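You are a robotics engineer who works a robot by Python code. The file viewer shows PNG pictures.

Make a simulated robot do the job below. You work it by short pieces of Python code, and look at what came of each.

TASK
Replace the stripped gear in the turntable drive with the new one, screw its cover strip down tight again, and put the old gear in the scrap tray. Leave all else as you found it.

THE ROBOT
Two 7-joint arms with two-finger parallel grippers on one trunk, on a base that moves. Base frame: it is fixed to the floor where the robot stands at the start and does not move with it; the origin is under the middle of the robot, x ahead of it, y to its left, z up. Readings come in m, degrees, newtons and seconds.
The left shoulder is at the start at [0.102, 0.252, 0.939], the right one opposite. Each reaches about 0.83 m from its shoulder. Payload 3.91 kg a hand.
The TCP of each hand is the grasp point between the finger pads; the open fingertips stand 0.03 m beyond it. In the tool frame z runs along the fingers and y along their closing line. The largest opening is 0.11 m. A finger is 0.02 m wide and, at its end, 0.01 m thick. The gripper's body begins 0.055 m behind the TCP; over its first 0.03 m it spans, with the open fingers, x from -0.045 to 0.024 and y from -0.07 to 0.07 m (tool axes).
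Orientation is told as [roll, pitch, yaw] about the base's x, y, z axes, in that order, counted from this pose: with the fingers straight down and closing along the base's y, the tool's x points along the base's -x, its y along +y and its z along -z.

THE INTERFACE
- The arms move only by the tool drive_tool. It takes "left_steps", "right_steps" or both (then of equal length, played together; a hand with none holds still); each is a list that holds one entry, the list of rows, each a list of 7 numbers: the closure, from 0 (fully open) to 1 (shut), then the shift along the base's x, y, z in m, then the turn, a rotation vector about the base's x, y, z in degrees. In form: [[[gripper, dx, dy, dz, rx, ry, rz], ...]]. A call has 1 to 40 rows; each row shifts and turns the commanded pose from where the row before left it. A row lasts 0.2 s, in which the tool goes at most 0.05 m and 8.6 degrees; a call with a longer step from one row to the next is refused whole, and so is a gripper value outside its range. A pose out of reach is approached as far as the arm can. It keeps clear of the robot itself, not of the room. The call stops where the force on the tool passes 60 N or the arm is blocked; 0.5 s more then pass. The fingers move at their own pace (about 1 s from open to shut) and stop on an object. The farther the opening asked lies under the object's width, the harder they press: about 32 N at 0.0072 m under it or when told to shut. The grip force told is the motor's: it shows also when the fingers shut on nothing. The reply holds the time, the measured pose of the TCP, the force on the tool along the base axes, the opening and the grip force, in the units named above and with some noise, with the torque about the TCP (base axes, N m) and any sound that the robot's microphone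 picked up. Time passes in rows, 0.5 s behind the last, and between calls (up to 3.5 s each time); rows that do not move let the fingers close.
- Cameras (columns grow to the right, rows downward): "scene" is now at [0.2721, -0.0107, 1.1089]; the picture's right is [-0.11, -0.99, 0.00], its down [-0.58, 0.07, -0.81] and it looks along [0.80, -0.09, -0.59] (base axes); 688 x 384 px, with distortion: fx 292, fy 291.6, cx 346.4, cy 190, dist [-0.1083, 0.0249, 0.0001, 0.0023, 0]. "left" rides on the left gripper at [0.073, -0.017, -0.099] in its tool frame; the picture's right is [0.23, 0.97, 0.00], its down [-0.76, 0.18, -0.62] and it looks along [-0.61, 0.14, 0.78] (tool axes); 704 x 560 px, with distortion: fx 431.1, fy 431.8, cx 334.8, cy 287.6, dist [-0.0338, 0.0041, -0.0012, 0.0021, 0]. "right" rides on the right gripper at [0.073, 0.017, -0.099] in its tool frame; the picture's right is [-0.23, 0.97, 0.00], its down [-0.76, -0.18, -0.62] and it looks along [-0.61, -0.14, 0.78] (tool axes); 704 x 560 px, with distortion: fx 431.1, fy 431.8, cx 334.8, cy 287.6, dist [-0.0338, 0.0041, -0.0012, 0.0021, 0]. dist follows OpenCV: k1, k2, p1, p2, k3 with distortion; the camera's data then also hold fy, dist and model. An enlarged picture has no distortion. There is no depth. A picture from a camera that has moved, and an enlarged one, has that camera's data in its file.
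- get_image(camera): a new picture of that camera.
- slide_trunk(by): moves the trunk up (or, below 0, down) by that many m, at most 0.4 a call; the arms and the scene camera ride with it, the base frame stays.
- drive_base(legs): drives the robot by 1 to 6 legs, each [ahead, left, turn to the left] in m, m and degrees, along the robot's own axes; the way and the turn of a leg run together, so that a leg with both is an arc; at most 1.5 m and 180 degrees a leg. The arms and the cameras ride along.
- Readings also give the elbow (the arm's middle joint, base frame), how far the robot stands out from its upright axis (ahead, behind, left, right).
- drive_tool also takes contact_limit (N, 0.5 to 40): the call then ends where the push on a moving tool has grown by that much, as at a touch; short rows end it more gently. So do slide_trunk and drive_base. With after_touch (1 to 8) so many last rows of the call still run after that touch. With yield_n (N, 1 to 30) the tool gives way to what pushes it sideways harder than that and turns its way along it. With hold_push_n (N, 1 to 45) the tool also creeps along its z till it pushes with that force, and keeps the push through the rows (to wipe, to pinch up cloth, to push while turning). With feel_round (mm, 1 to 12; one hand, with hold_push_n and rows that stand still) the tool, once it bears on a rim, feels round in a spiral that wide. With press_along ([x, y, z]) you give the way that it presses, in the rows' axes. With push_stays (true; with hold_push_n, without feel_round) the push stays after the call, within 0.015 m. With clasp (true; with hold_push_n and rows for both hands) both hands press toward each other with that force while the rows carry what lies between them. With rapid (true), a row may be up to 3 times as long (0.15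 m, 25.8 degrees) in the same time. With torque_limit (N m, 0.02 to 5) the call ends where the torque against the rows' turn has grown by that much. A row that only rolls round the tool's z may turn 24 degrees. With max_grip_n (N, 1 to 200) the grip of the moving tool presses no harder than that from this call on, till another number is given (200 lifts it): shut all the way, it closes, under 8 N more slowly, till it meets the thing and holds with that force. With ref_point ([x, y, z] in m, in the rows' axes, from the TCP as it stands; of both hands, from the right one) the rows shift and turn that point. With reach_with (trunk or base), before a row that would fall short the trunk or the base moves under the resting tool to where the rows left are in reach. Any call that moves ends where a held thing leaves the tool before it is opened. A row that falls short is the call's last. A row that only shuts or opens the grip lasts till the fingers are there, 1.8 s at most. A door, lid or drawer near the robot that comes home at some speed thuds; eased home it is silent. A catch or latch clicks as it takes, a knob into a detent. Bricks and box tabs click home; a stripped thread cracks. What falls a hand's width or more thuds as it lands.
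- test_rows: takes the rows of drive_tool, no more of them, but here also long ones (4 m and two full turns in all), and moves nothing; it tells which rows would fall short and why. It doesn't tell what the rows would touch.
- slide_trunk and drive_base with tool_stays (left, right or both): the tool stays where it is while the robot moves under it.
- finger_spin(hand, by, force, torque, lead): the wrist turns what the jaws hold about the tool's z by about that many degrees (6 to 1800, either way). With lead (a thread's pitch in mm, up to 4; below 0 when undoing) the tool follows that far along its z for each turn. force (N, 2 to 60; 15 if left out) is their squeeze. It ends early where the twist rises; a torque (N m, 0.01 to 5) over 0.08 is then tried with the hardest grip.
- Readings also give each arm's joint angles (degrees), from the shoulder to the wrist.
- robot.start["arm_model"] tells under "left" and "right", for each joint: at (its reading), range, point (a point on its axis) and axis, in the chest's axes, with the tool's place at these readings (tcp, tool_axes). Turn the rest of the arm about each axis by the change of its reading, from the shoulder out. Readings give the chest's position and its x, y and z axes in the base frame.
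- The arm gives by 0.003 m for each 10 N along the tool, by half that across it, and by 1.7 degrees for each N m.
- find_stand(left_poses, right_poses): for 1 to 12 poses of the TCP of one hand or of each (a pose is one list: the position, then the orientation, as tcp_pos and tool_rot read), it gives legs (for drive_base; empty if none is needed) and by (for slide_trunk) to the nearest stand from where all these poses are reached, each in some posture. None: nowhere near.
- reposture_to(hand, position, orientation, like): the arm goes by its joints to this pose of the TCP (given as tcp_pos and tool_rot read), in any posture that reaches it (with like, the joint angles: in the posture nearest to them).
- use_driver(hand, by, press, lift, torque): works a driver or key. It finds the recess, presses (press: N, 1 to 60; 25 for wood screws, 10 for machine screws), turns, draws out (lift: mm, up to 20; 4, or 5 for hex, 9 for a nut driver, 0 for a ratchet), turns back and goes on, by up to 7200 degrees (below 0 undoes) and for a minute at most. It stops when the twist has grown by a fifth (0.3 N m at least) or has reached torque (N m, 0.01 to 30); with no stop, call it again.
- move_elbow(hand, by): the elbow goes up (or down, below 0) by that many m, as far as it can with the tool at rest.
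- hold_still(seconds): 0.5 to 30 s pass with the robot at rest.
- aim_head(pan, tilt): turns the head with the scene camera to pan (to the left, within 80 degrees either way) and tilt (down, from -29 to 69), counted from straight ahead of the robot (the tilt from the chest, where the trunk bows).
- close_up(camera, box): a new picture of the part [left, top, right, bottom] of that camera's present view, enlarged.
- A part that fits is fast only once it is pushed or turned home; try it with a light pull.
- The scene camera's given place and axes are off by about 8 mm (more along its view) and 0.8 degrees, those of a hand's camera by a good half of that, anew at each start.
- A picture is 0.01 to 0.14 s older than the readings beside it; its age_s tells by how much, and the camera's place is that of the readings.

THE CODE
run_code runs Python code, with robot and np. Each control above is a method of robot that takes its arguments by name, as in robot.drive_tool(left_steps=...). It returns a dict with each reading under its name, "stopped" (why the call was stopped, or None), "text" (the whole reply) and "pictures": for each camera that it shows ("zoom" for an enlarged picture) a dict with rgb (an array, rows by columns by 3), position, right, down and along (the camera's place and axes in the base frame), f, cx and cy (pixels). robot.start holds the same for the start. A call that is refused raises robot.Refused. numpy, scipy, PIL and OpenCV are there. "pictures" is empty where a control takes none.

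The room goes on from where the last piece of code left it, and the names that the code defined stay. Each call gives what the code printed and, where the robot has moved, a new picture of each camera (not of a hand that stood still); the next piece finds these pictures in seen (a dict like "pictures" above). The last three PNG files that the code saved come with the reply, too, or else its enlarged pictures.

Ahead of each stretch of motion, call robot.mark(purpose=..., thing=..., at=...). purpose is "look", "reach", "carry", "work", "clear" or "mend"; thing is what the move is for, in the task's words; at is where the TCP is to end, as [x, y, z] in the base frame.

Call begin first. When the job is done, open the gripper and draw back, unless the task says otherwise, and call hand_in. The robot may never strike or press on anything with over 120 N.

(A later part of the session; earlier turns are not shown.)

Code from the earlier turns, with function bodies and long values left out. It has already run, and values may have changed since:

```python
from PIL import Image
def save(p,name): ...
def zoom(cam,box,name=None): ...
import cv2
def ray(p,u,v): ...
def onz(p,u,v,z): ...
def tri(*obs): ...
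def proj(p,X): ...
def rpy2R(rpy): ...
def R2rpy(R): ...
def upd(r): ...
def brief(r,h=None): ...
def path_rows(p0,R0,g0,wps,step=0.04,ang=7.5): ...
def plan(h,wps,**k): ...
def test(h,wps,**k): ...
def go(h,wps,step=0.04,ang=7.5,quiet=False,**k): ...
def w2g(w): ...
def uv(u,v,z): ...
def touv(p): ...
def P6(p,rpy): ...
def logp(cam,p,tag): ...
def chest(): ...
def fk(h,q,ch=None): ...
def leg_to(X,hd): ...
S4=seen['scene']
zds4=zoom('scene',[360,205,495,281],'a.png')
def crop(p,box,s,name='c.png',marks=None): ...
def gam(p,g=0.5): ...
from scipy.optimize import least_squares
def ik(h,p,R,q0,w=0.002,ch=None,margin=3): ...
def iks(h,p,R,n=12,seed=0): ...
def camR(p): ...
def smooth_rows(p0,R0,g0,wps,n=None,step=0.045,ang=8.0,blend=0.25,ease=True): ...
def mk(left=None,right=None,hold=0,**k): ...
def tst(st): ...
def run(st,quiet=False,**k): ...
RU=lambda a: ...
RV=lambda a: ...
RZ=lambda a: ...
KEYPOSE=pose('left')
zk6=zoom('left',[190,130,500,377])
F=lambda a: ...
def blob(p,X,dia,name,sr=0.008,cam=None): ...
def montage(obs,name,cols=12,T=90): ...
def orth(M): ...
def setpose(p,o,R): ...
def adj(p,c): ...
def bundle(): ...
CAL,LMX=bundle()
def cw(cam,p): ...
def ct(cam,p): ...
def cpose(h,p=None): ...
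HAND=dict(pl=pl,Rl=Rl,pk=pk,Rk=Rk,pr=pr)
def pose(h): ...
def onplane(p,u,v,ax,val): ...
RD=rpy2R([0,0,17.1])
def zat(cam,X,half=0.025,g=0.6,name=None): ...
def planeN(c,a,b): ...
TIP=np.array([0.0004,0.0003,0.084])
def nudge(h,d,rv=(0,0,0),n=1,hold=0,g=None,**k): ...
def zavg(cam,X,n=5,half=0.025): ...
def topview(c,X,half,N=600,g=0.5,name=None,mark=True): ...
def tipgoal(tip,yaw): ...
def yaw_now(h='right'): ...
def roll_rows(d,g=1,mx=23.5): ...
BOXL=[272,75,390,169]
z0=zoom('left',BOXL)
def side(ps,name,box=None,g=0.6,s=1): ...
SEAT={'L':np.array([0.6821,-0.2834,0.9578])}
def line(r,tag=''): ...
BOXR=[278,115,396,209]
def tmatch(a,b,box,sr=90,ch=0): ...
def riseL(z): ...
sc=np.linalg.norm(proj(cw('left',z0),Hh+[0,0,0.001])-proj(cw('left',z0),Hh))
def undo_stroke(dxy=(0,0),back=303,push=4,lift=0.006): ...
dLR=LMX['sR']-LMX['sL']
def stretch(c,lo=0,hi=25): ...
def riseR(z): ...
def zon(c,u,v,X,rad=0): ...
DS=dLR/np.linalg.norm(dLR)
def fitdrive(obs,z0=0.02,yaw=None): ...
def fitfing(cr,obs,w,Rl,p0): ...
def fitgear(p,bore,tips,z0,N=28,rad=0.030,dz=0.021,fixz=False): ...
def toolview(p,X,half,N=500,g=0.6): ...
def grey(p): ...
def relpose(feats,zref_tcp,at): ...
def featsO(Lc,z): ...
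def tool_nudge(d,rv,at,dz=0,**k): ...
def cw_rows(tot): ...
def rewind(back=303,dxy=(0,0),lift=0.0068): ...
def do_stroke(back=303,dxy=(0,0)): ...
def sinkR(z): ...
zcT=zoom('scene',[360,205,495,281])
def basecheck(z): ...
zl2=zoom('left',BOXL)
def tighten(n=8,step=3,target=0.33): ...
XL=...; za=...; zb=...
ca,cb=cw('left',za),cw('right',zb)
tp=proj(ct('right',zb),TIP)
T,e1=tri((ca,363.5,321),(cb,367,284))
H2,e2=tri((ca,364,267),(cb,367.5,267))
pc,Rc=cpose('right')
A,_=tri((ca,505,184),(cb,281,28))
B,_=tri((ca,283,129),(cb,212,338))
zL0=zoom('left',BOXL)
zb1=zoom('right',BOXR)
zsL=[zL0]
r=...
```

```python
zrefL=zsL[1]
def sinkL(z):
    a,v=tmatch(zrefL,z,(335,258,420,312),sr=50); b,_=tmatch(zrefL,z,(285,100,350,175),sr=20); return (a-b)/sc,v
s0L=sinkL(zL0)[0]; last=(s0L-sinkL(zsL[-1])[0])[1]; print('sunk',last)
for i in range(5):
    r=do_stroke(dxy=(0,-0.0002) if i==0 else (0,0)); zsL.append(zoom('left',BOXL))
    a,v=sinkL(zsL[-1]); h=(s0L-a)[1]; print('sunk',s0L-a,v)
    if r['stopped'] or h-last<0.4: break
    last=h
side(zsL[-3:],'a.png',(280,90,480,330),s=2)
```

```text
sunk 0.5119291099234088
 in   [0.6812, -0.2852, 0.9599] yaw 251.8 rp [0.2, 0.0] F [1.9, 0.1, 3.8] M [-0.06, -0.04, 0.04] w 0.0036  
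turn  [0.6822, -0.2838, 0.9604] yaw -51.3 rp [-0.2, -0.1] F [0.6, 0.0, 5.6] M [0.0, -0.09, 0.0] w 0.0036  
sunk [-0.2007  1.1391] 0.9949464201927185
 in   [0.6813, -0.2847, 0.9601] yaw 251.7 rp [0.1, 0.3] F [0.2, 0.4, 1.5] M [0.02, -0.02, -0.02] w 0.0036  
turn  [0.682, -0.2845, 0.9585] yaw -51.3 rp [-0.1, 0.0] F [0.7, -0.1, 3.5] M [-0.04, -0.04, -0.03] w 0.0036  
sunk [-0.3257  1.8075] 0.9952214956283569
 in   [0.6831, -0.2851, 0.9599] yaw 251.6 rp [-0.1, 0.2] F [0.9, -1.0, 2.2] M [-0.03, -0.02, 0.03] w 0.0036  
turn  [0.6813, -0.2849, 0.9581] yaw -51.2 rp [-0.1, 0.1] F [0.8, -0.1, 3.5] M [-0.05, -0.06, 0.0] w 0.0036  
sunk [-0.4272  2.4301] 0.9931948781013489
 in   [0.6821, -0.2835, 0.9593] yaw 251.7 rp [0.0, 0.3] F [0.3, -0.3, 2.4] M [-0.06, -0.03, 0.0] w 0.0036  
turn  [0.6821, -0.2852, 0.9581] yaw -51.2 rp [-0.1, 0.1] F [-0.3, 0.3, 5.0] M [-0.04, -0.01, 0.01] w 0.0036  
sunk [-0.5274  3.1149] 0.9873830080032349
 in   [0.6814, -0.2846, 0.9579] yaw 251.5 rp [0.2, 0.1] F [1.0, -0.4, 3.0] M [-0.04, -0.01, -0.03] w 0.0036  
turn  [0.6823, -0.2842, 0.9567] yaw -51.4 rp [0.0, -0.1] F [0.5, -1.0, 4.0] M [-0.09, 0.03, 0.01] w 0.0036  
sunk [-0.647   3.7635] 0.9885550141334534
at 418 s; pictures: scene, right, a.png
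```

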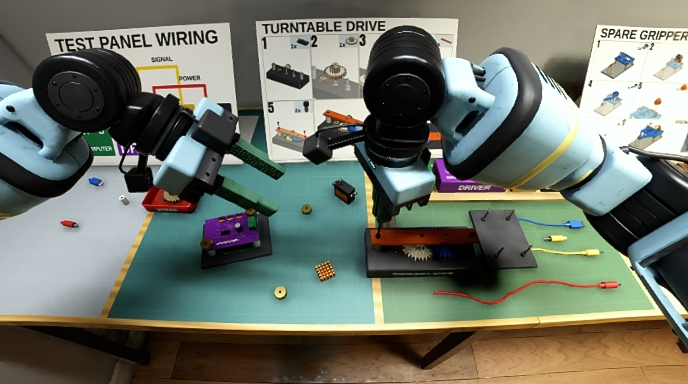

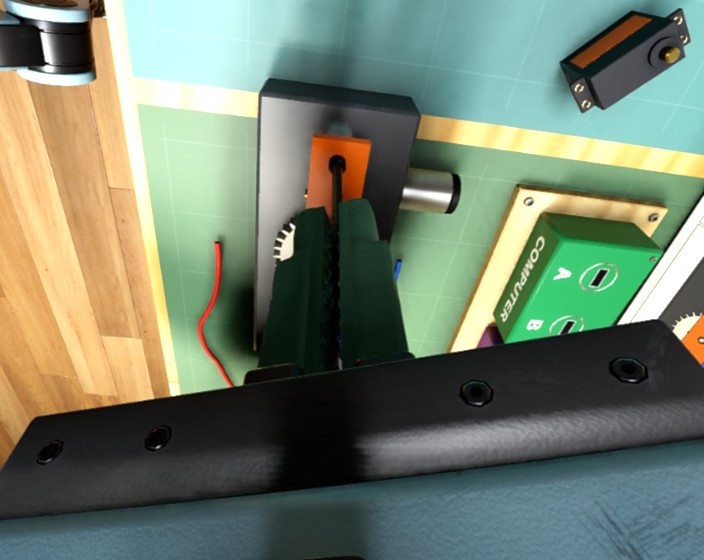

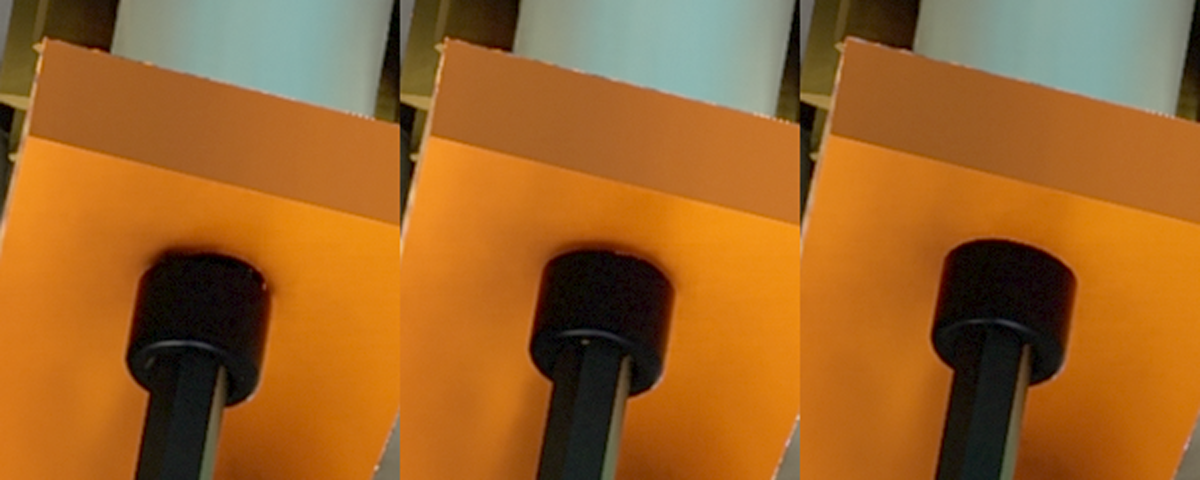

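```python
rewind(183,lift=0.007)
r=run({'right_steps':[[[1,0,0,0,0,0,-4]]*38]},hold_push_n=10,torque_limit=0.25,quiet=True); line(r,'turn ')
CHK=False
if r['stopped']: r=tighten(6,step=4,target=0.35)
print(r['text'][-100:])
zsL.append(zoom('left',BOXL)); a,v=sinkL(zsL[-1]); print('sunk',s0L-a,v)
side([z0,zsL[-1]],'a.png',(230,30,560,330),s=2)
zb1=zoom('right',BOXR); save(gam(zb1,0.45),'b.png')
```

```text
in   [0.6823, -0.2843, 0.9602] yaw 131.6 rp [0.0, 0.1] F [0.0, -0.4, 6.1] M [-0.07, 0.02, 0.01] w 0.0036  
turn  [0.6818, -0.2834, 0.9564] yaw 45.3 rp [-0.5, -0.2] F [-0.1, -0.1, 0.8] M [-0.02, -0.07, 0.15] w 0.0036 stopped in row 23 (right hand): the torque grew by the amount asked; the commanded pose is now the measured one 
 [0.6822, -0.2832, 0.9563] yaw 41.7 rp [-0.5, -0.1] F [-1.5, -1.8, 10.6] M [-0.05, -0.11, 0.25] w 0.0037  
 [0.682, -0.2834, 0.9563] yaw 37.7 rp [-0.5, -0.4] F [-0.2, -1.6, 10.4] M [-0.21, -0.13, 0.29] w 0.0039  
 [0.6819, -0.2832, 0.9563] yaw 33.8 rp [-0.7, -0.5] F [-1.0, -1.1, 10.6] M [-0.17, -0.08, 0.35] w 0.004  
drive [array([-0.7, -0.2], dtype=float32), array([-0.1,  0.3], dtype=float32), array([-0.3, -0.1], dtype=float32), array([-0.5,  0.1], dtype=float32)] table [array([-0.6,  0. ], dtype=float32), array([-4.5,  0.7], dtype=float32)]
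8408, 0.2518, -0.4793], [-0.2869, 0.958, 0.0], [0.4591, 0.1375, 0.8777]]
head pan, tilt: [0.0, 49.9]
sunk [-0.7254  3.8211] 0.9789329171180725
at 430 s; pictures: scene, right, a.png, b.png
```

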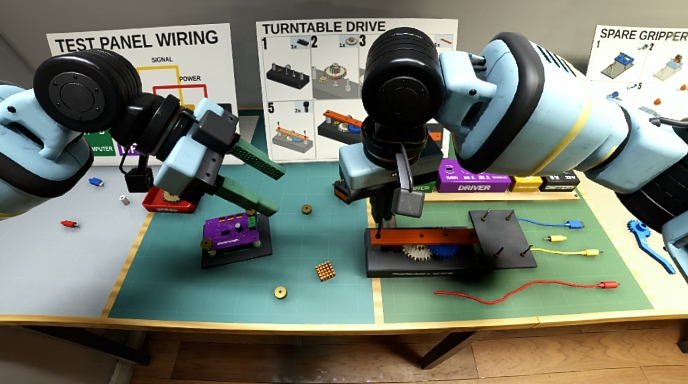

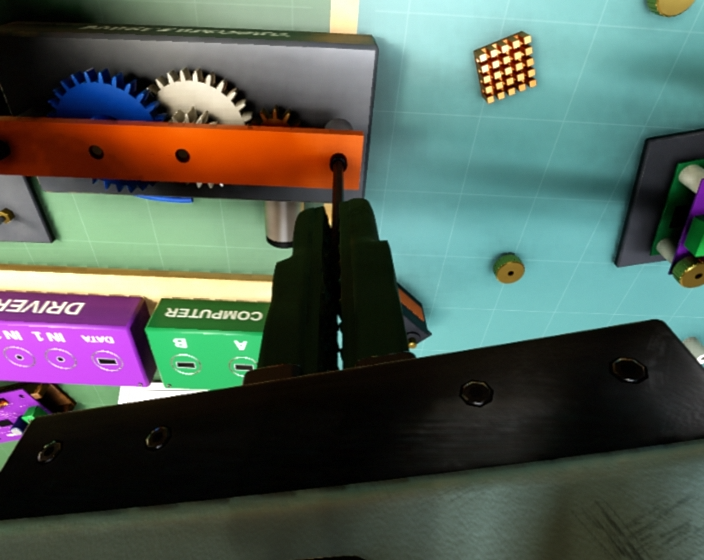

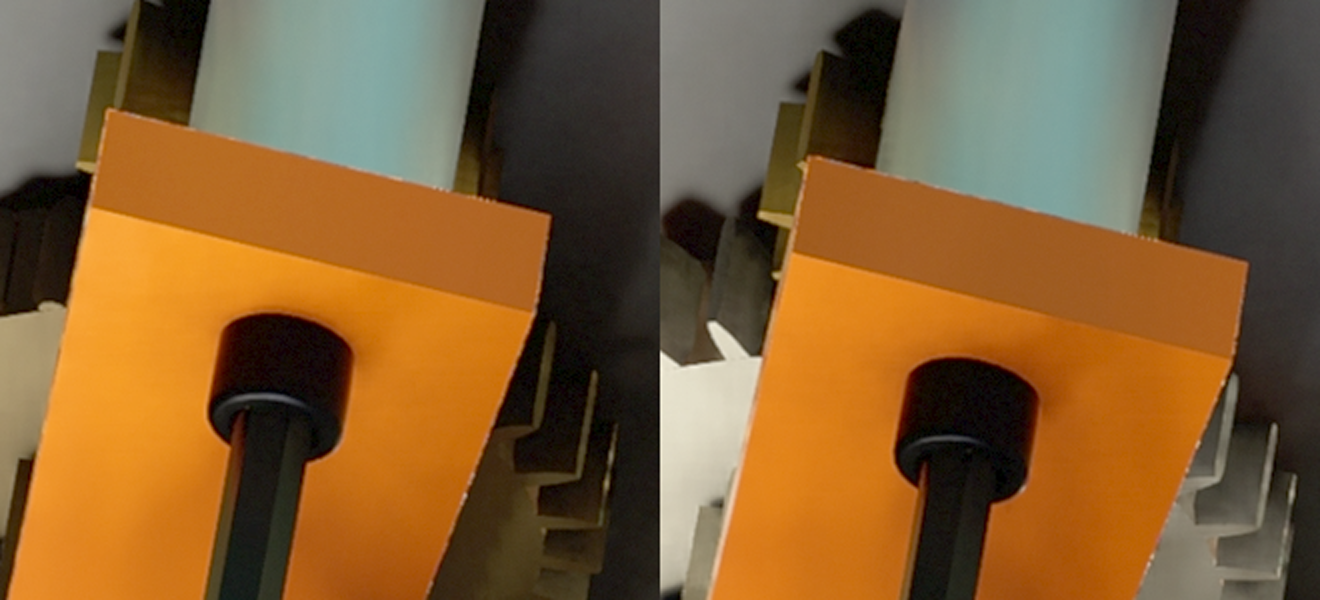

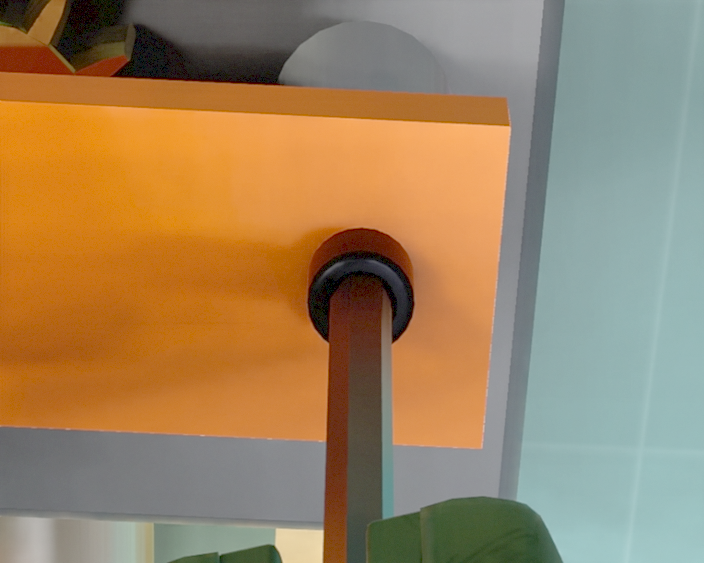

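```python
r=run({'right_steps':[[[1,0,0,0.001,0,0,4.5],[1,0,0,0.001,0,0,4.5]]]},quiet=True); line(r)
robot.mark(purpose='carry',thing='hex key',at=F(HAND['pr']))
r=run({'right_steps':[[[1,0,0,0.002,0,0,0]]*2+[[1,0,0,0.005,0,0,0]]*2]},contact_limit=8,quiet=True); line(r)
if not r['stopped']:
    p,R=pose('right')
    st=mk(right=[(p+[0,0,0.03],rpy2R([0,0,30]),None),(HAND['pr'],HAND['Rr'],None)])
    if tst(st):
        r=run(st)
        robot.mark(purpose='reach',thing='hex key',at=F(HAND['pl']))
        st=mk(left=[(HAND['pl']-HAND['Rl'][:,2]*0.025,HAND['Rl'],w2g(0.03)),(HAND['pl'],None,None)],step=0.015)
        if tst(st): r=run(st)
z=zoom('left',[190,130,500,377]); side([zk6,z],'a.png',g=0.5); zkl=z
zkr=zoom('right',[260,110,460,270]); save(gam(zkr,0.5),'b.png')
zks=zoom('scene',[265,150,380,234]); save(gam(zks,0.6),'c.png')
```

```text
[0.682, -0.2832, 0.9563] yaw 42.0 rp [-0.4, -0.3] F [-0.8, 0.4, 4.9] M [0.01, 0.07, -0.06] w 0.0034  
 [0.6829, -0.2837, 0.9683] yaw 42.1 rp [-0.5, -0.2] F [0.9, -0.6, -0.1] M [-0.02, 0.01, 0.01] w 0.0034  
{'right_steps': 10} every row is in reach
right pos [0.656, -0.2375, 1.0211] rot [44.8, -0.3, 17.3] F [1.4, -0.5, 0.5] M [0.03, -0.01, 0.03] w 0.0034 gf 32.4 q [100.4, 31.3, -61.1, 114.8, 92.4, -69.7, 77.5]
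stopped: None | clock 434.0
  > right joints allow a turn about the tool's z of: [90.0, -250.0]
{'left_steps': 7} every row is in reach
left pos [0.6407, -0.182, 1.0029] rot [0.2, -45.1, -72.8] F [-0.2, 0.2, 0.2] M [0.0, 0.0, 0.0] w 0.0291 gf 0.0 q [96.9, 42.6, -59.8, 119.0, 96.8, -67.5, -18.8]
stopped: None | clock 435.7
  > left joints allow a turn about the tool's z of: [150.0, -190.0]
at 436 s; pictures: scene, right, left, a.png, b.png, c.png
```

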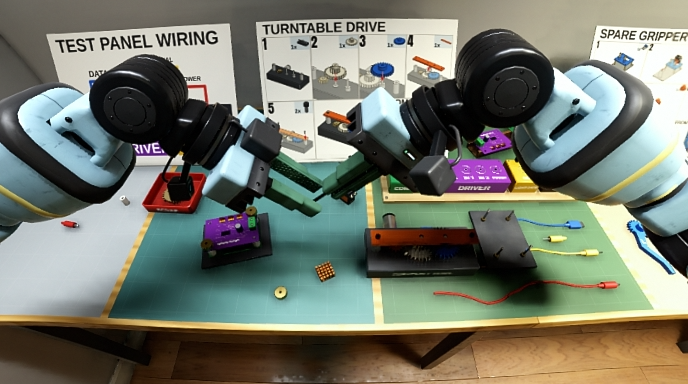

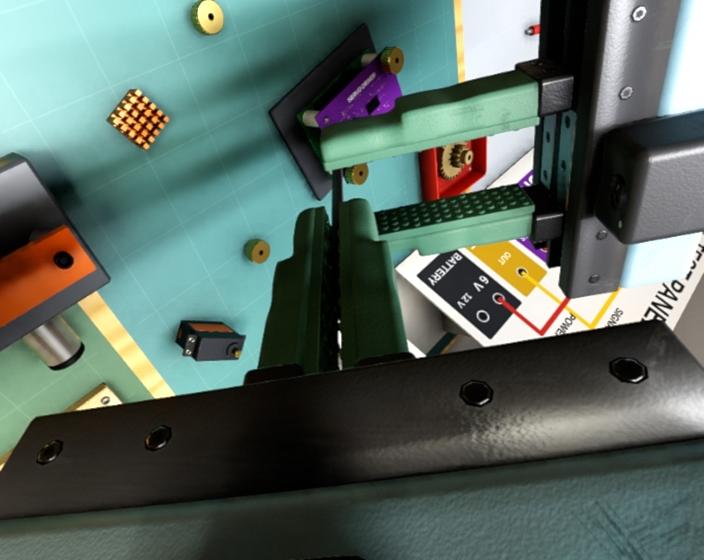

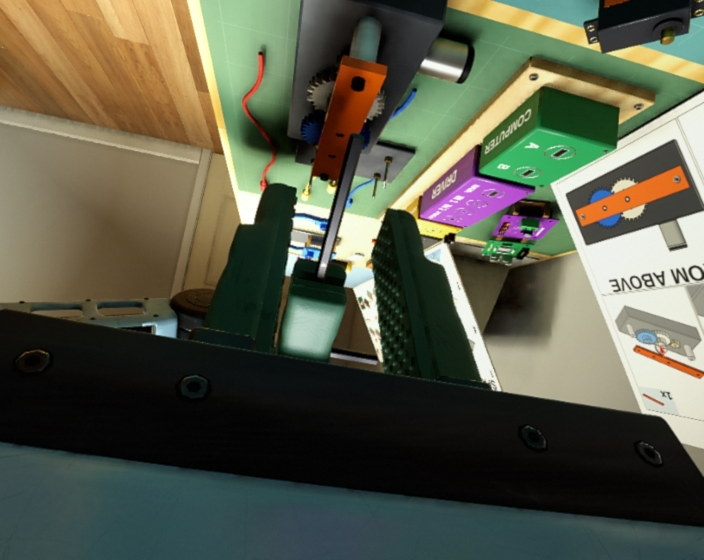

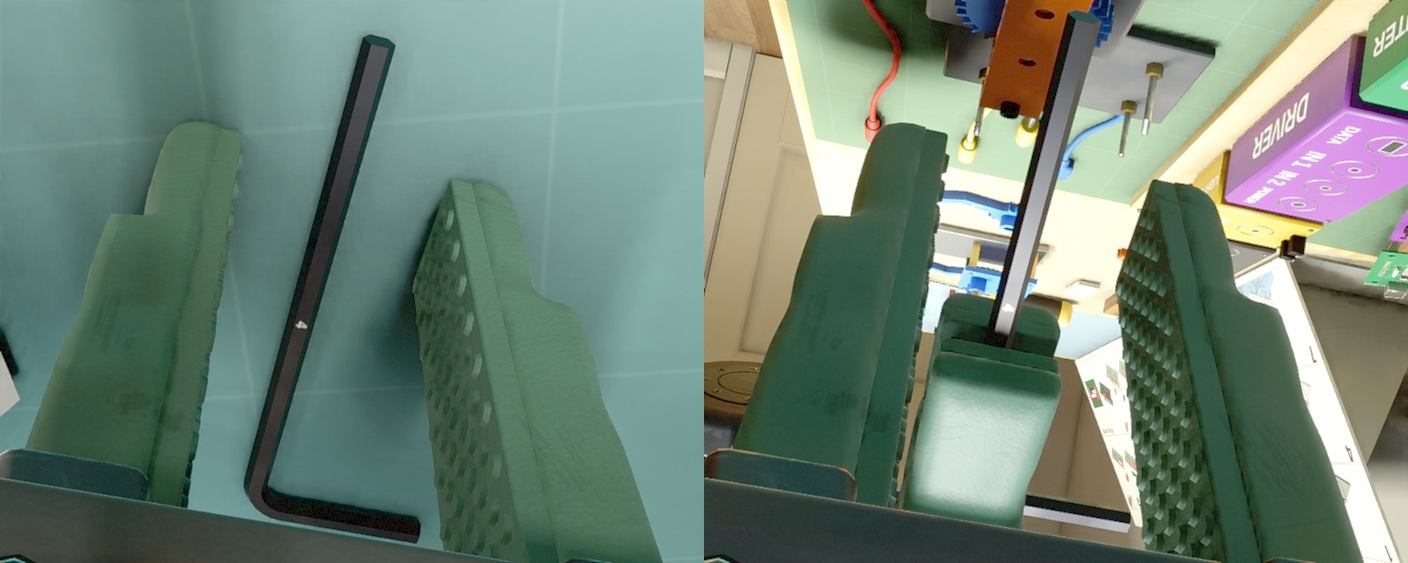

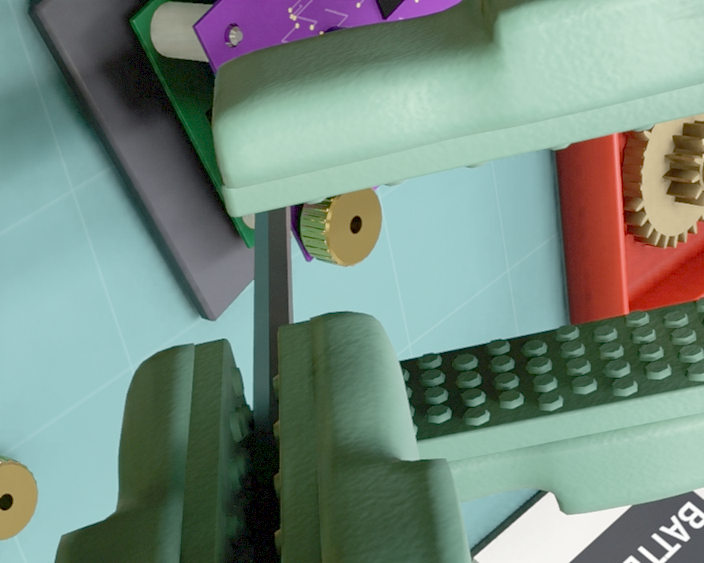

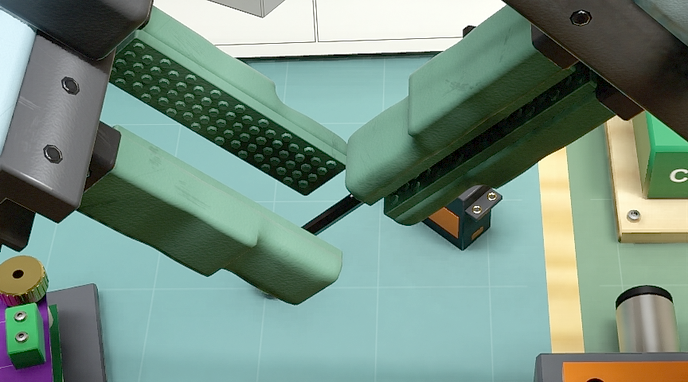

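```python
(pl,Rl),(pr,Rr)=pose('left'),pose('right'); Rlr=Rr.T@Rl; TIP2=np.array([0.001,0.0003,0.0843])
s=least_squares(lambda t:np.r_[proj(ct('left',zkl),Rlr.T@(TIP2-t))-(380,17.5),0.6*(proj(ct('right',zkr),t+Rlr@np.array([-0.0095,-0.01535,0.0298]))-(231,216))],Rr.T@(pl-pr),x_scale=1e-3)
kt2=Rlr.T@(TIP2-s.x); print(s.fun,kt2*1000,'axis in left',Rlr.T[:,2])
g0=kt2-Rlr.T[:,2]*kt2[0]; print(g0*1000)
yy=onz(ct('left',zkl),1028-704,228,g0[2]); print(yy*1000)
d=np.array([0,yy[1],g0[2]-0.027])
if np.abs(d).max()<0.004:
    r=nudge('left',Rl@d,g=w2g(0.015),quiet=True)
    r=nudge('left',[0,0,0],g=1,hold=3,max_grip_n=15,quiet=True); brief(r)
z=zoom('left',[190,130,500,377]); save(gam(z,0.5),'a.png'); z=zoom('right',[260,110,460,270]); save(gam(z,0.5),'b.png')
```

```text
[0.6487 0.4709 0.449  0.9088] [30.588  -0.9577 28.6989] axis in left [1.     0.0013 0.0035]
[ 0.0002 -0.9964 28.5928]
[-2.3334 -0.9183 28.5928]
left pos [0.6397, -0.1826, 1.0011] rot [0.7, -45.1, -72.9] F [0.8, -0.2, -0.5] M [0.01, 0.06, 0.06] w 0.0037 gf 17.1 q [96.7, 42.6, -60.0, 119.4, 96.0, -67.2, -18.3]
right pos [0.6562, -0.2377, 1.021] rot [44.8, -0.4, 17.4] F [0.1, -0.2, -1.0] M [0.01, -0.04, -0.03] w 0.0034 gf 32.2 q [100.5, 31.3, -61.1, 114.8, 92.3, -69.8, 77.5]
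stopped: None | clock 438.1
  > left joints allow a turn about the tool's z of: [150.0, -190.0]
at 438 s; pictures: scene, left, a.png, b.png
```

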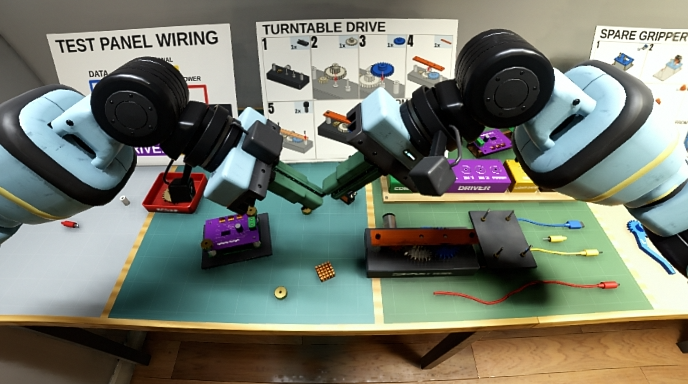

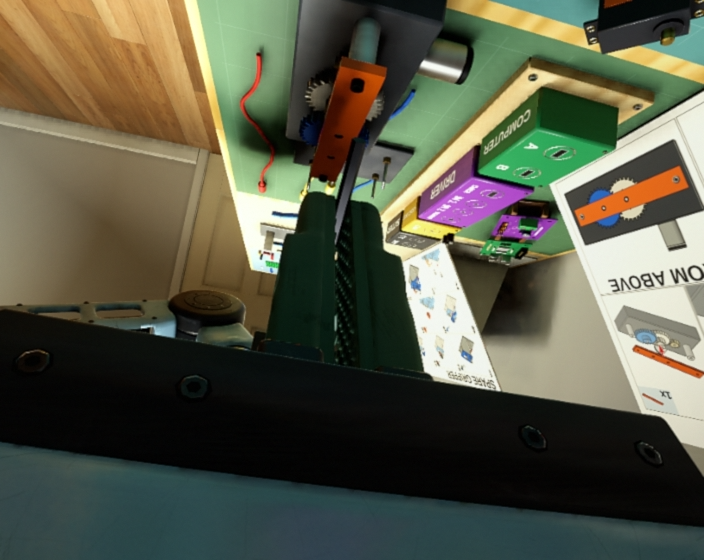

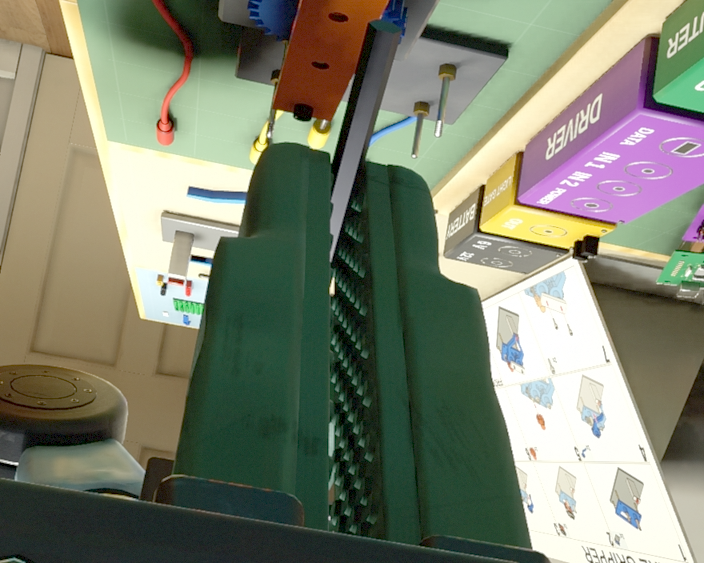

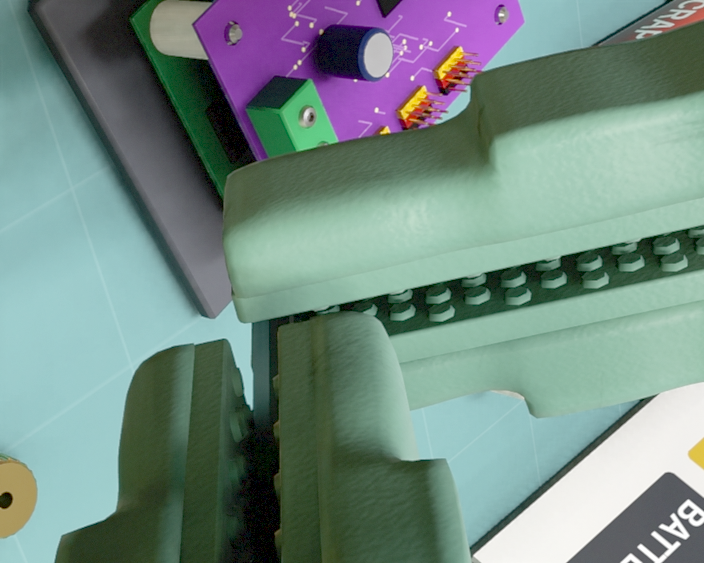

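```python
REST_R=uv(0.48,-0.74,1.10)
robot.mark(purpose='clear',thing='hex key',at=F(REST_R))
r=nudge('right',[0,0,0],g=w2g(0.03),quiet=True)
pr,Rr=pose('right')
st=mk(right=[(pr-Rr[:,2]*0.09,None,None),(REST_R,RU(15)@RD,0.0)],step=0.04)
if tst(st): r=run(st)
KP=KEYPOSE[0]+[0,0.0025,0]
robot.mark(purpose='carry',thing='hex key',at=F(KP))
st=mk(left=[(uv(0.60,-0.33,1.0),RU(-15)@rpy2R([0,0,-20]),None),(uv(0.68,-0.28,0.96),rpy2R([0,0,50]),None),(KP+[-0.003,0,0.06],rpy2R([0,0,90]),None),(KP+[0,0,0.012],None,None)])
if r['stopped'] is None and tst(st): r=run(st)
z=zoom('scene',[205,130,345,208],'a.png')
```

```text
{'right_steps': 11} every row is in reach
right pos [0.6771, -0.5658, 1.1011] rot [14.9, 0.0, 17.0] F [0.4, -0.7, -0.1] M [0.01, 0.02, -0.04] w 0.1097 gf 0.2 q [111.3, 71.9, -47.4, 121.9, 117.8, -108.5, 57.8]
stopped: None | clock 441.5
  > right joints allow a turn about the tool's z of: [110.0, -230.0]
{'left_steps': 25} every row is in reach
left pos [0.794, -0.0375, 0.8417] rot [-0.4, 0.0, 90.0] F [0.7, -0.4, -0.2] M [-0.03, -0.03, -0.01] w 0.0037 gf 17.0 q [106.6, 20.4, -82.7, 63.8, 78.2, -87.4, 116.2]
stopped: None | clock 447.0
  > left joints allow a turn about the tool's z of: [280.0, -60.0]
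at 447 s; pictures: scene, right, left, a.png
```

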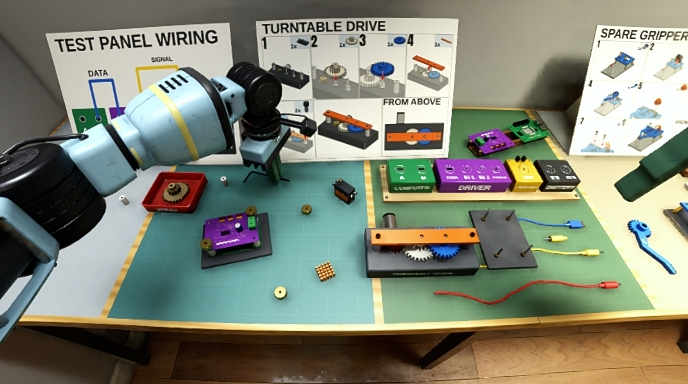

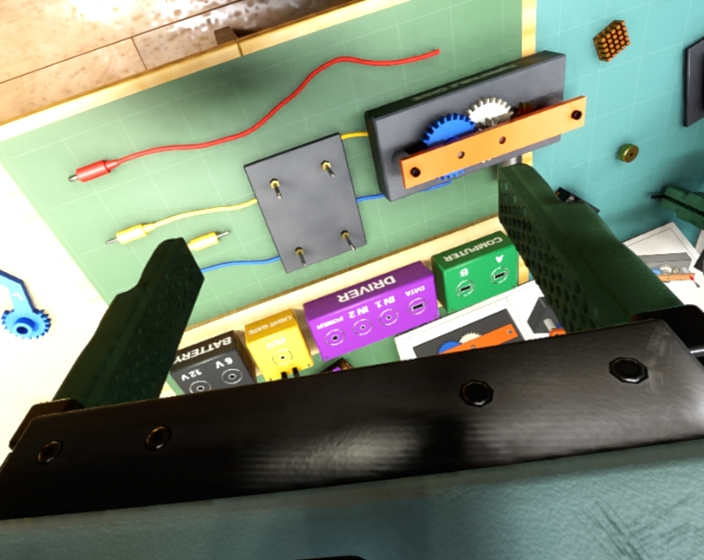

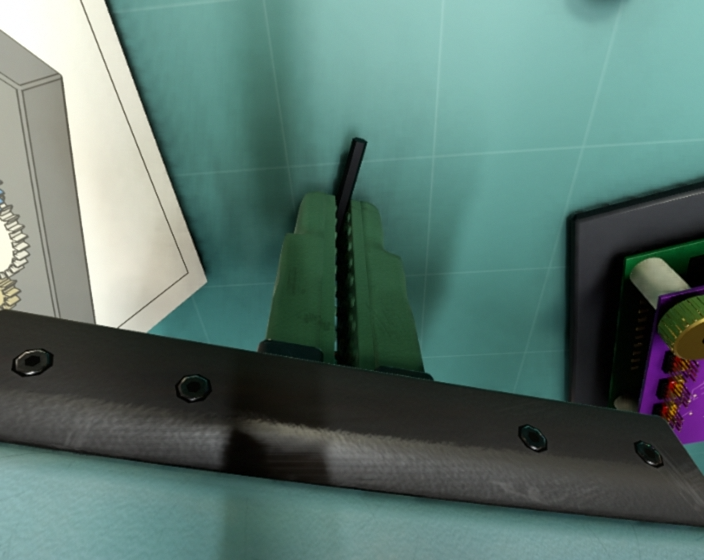

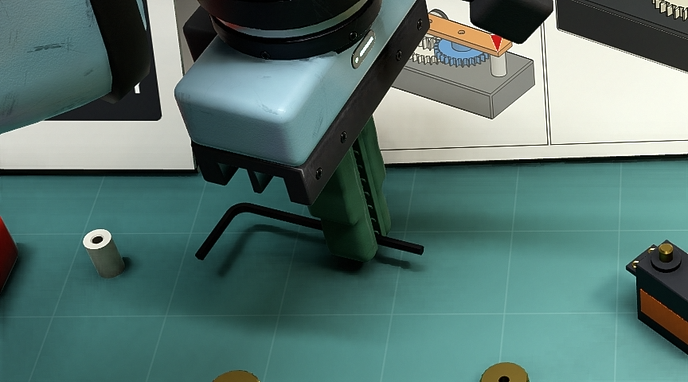

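```python
r=run({'left_steps':[[[1,0,0,-0.003,0,0,0]]*2+[[1,0,0,-0.002,0,0,0]]+[[1,0,0,-0.001,0,0,0]]*9]},contact_limit=3)
REST_L=uv(0.50,-0.10,1.08)
if r['stopped'] and pose('left')[0][2]<0.833:
    robot.mark(purpose='clear',thing='hex key',at=F(REST_L))
    r=nudge('left',[0,0,0.0005],g=w2g(0.022),hold=1,quiet=True)
    p,R=pose('left')
    st=mk(left=[(p+[0,0,0.03],None,None),(p+[-0.02,0,0.11],None,w2g(0.05)),(REST_L,RD,0.0)],step=0.04)
    if tst(st): r=run(st)
SF=robot.get_image(camera='scene')['pictures']['scene']
Image.fromarray(cv2.resize(np.vstack([S4['rgb'],SF['rgb']]),None,fx=1.8,fy=1.8,interpolation=cv2.INTER_CUBIC)).save('a.png')
z=zoom('scene',[360,205,495,281]); side([zds4,z],'b.png',g=0.9)
z=zoom('scene',[130,140,370,274],'c.png')
```

```text
left pos [0.7938, -0.0378, 0.8291] rot [-0.3, -0.1, 90.0] F [0.3, 0.2, 1.0] M [-0.01, -0.02, 0.02] w 0.0037 gf 16.8 q [105.5, 20.1, -82.8, 62.9, 77.5, -86.5, 115.7]
stopped: stopped in row 10 (left hand): the force on the tool changed by as much as was asked; the commanded pose now lies on the row's line, as far along as the tool got | clock 449.5
  > left joints allow a turn about the tool's z of: [280.0, -60.0]
  > stopped in row 10 (left hand): the force on the tool changed by as much as was asked; the commanded pose now lies on the row's line, as far along as the tool got
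{'left_steps': 14} every row is in reach
left pos [0.5052, 0.0529, 1.0812] rot [-0.2, -0.2, 16.9] F [-0.5, 0.9, -0.2] M [0.0, 0.0, 0.0] w 0.11 gf 0.0 q [126.7, 68.4, -68.4, 123.6, 109.6, -111.8, 59.9]
stopped: None | clock 453.4
  > left joints allow a turn about the tool's z of: [230.0, -110.0]
at 453 s; pictures: scene, left, a.png, b.png, c.png
```

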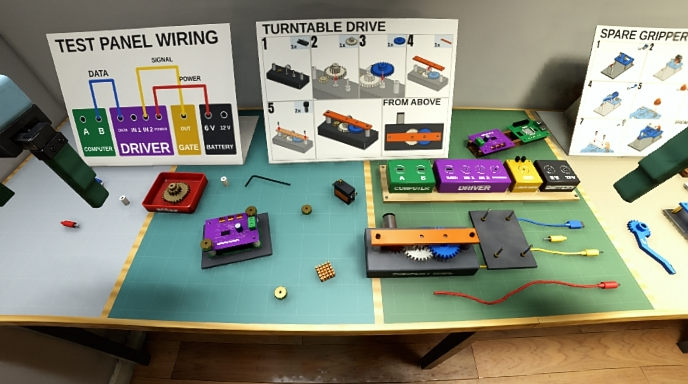

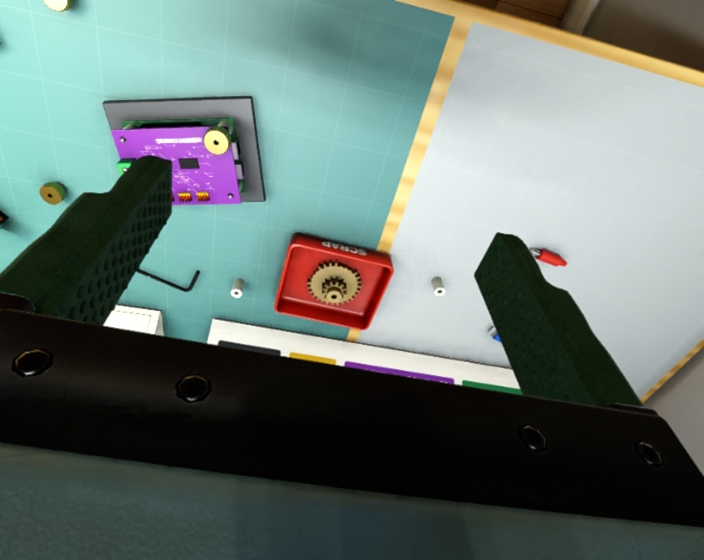

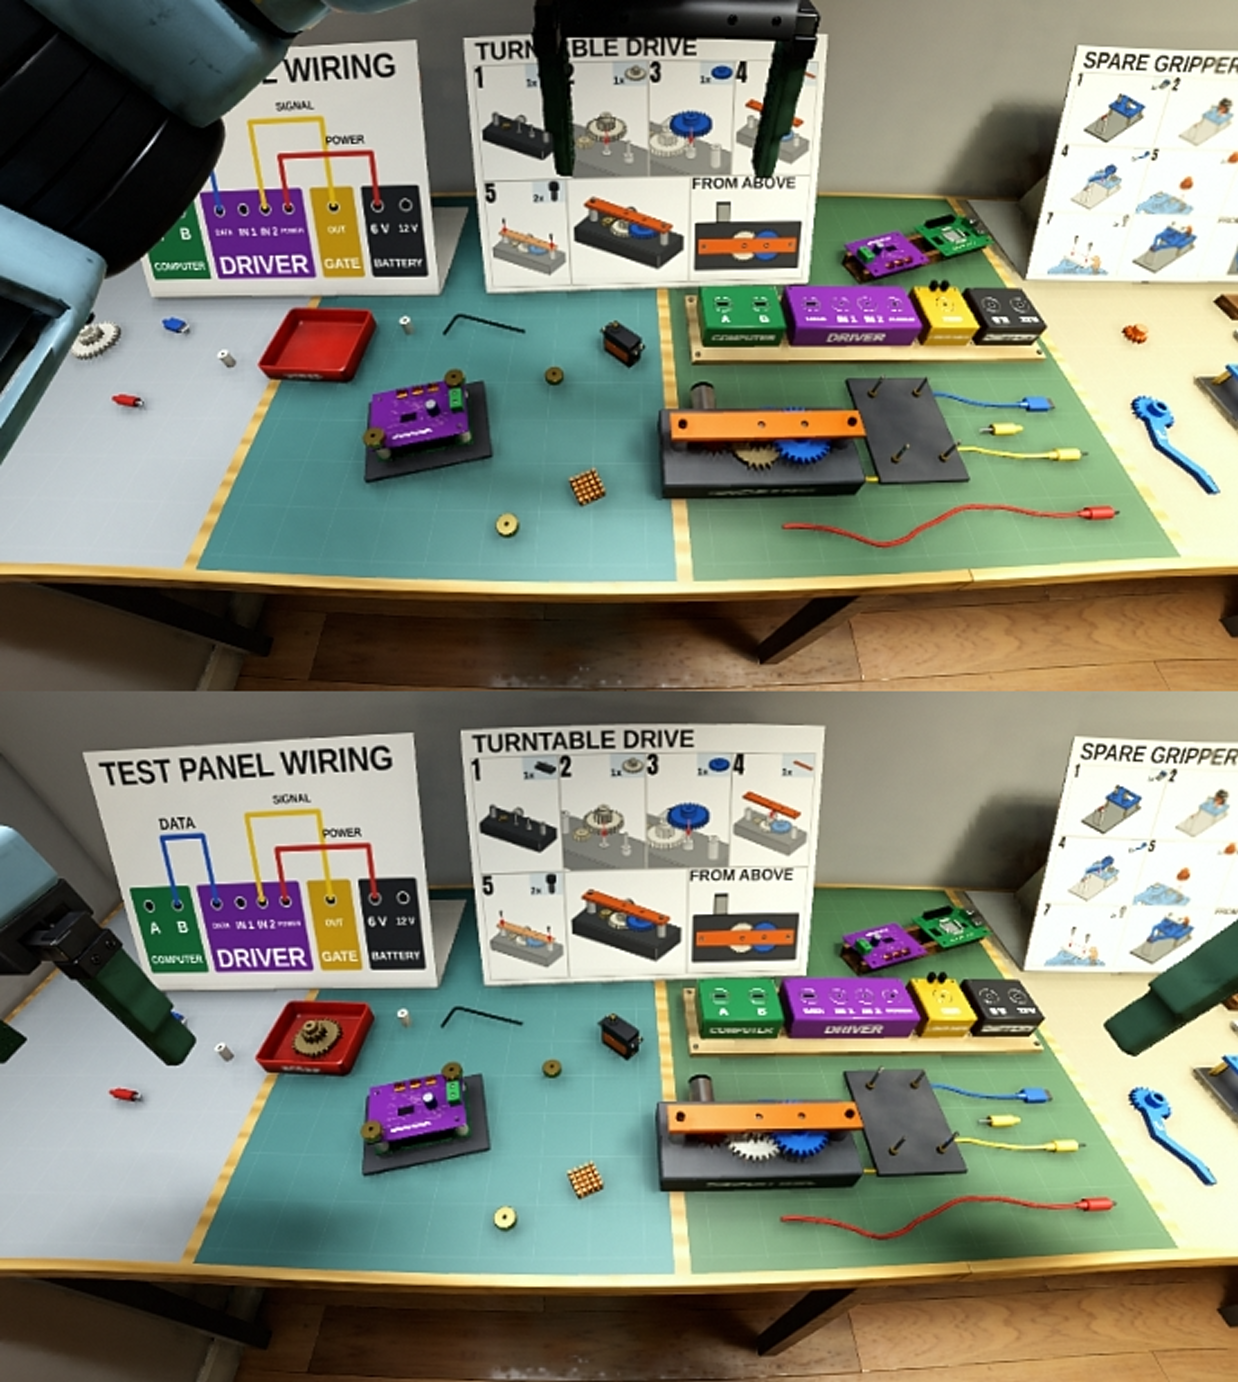

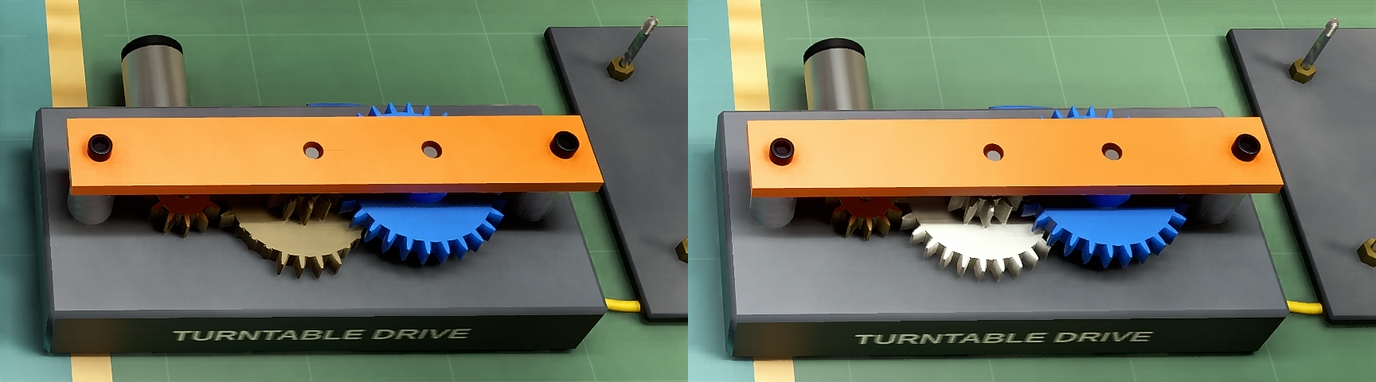

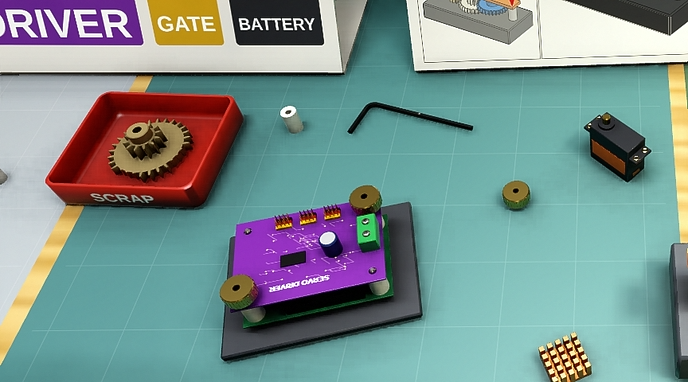

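Request:
hand_in()

```text
Handed in.
```

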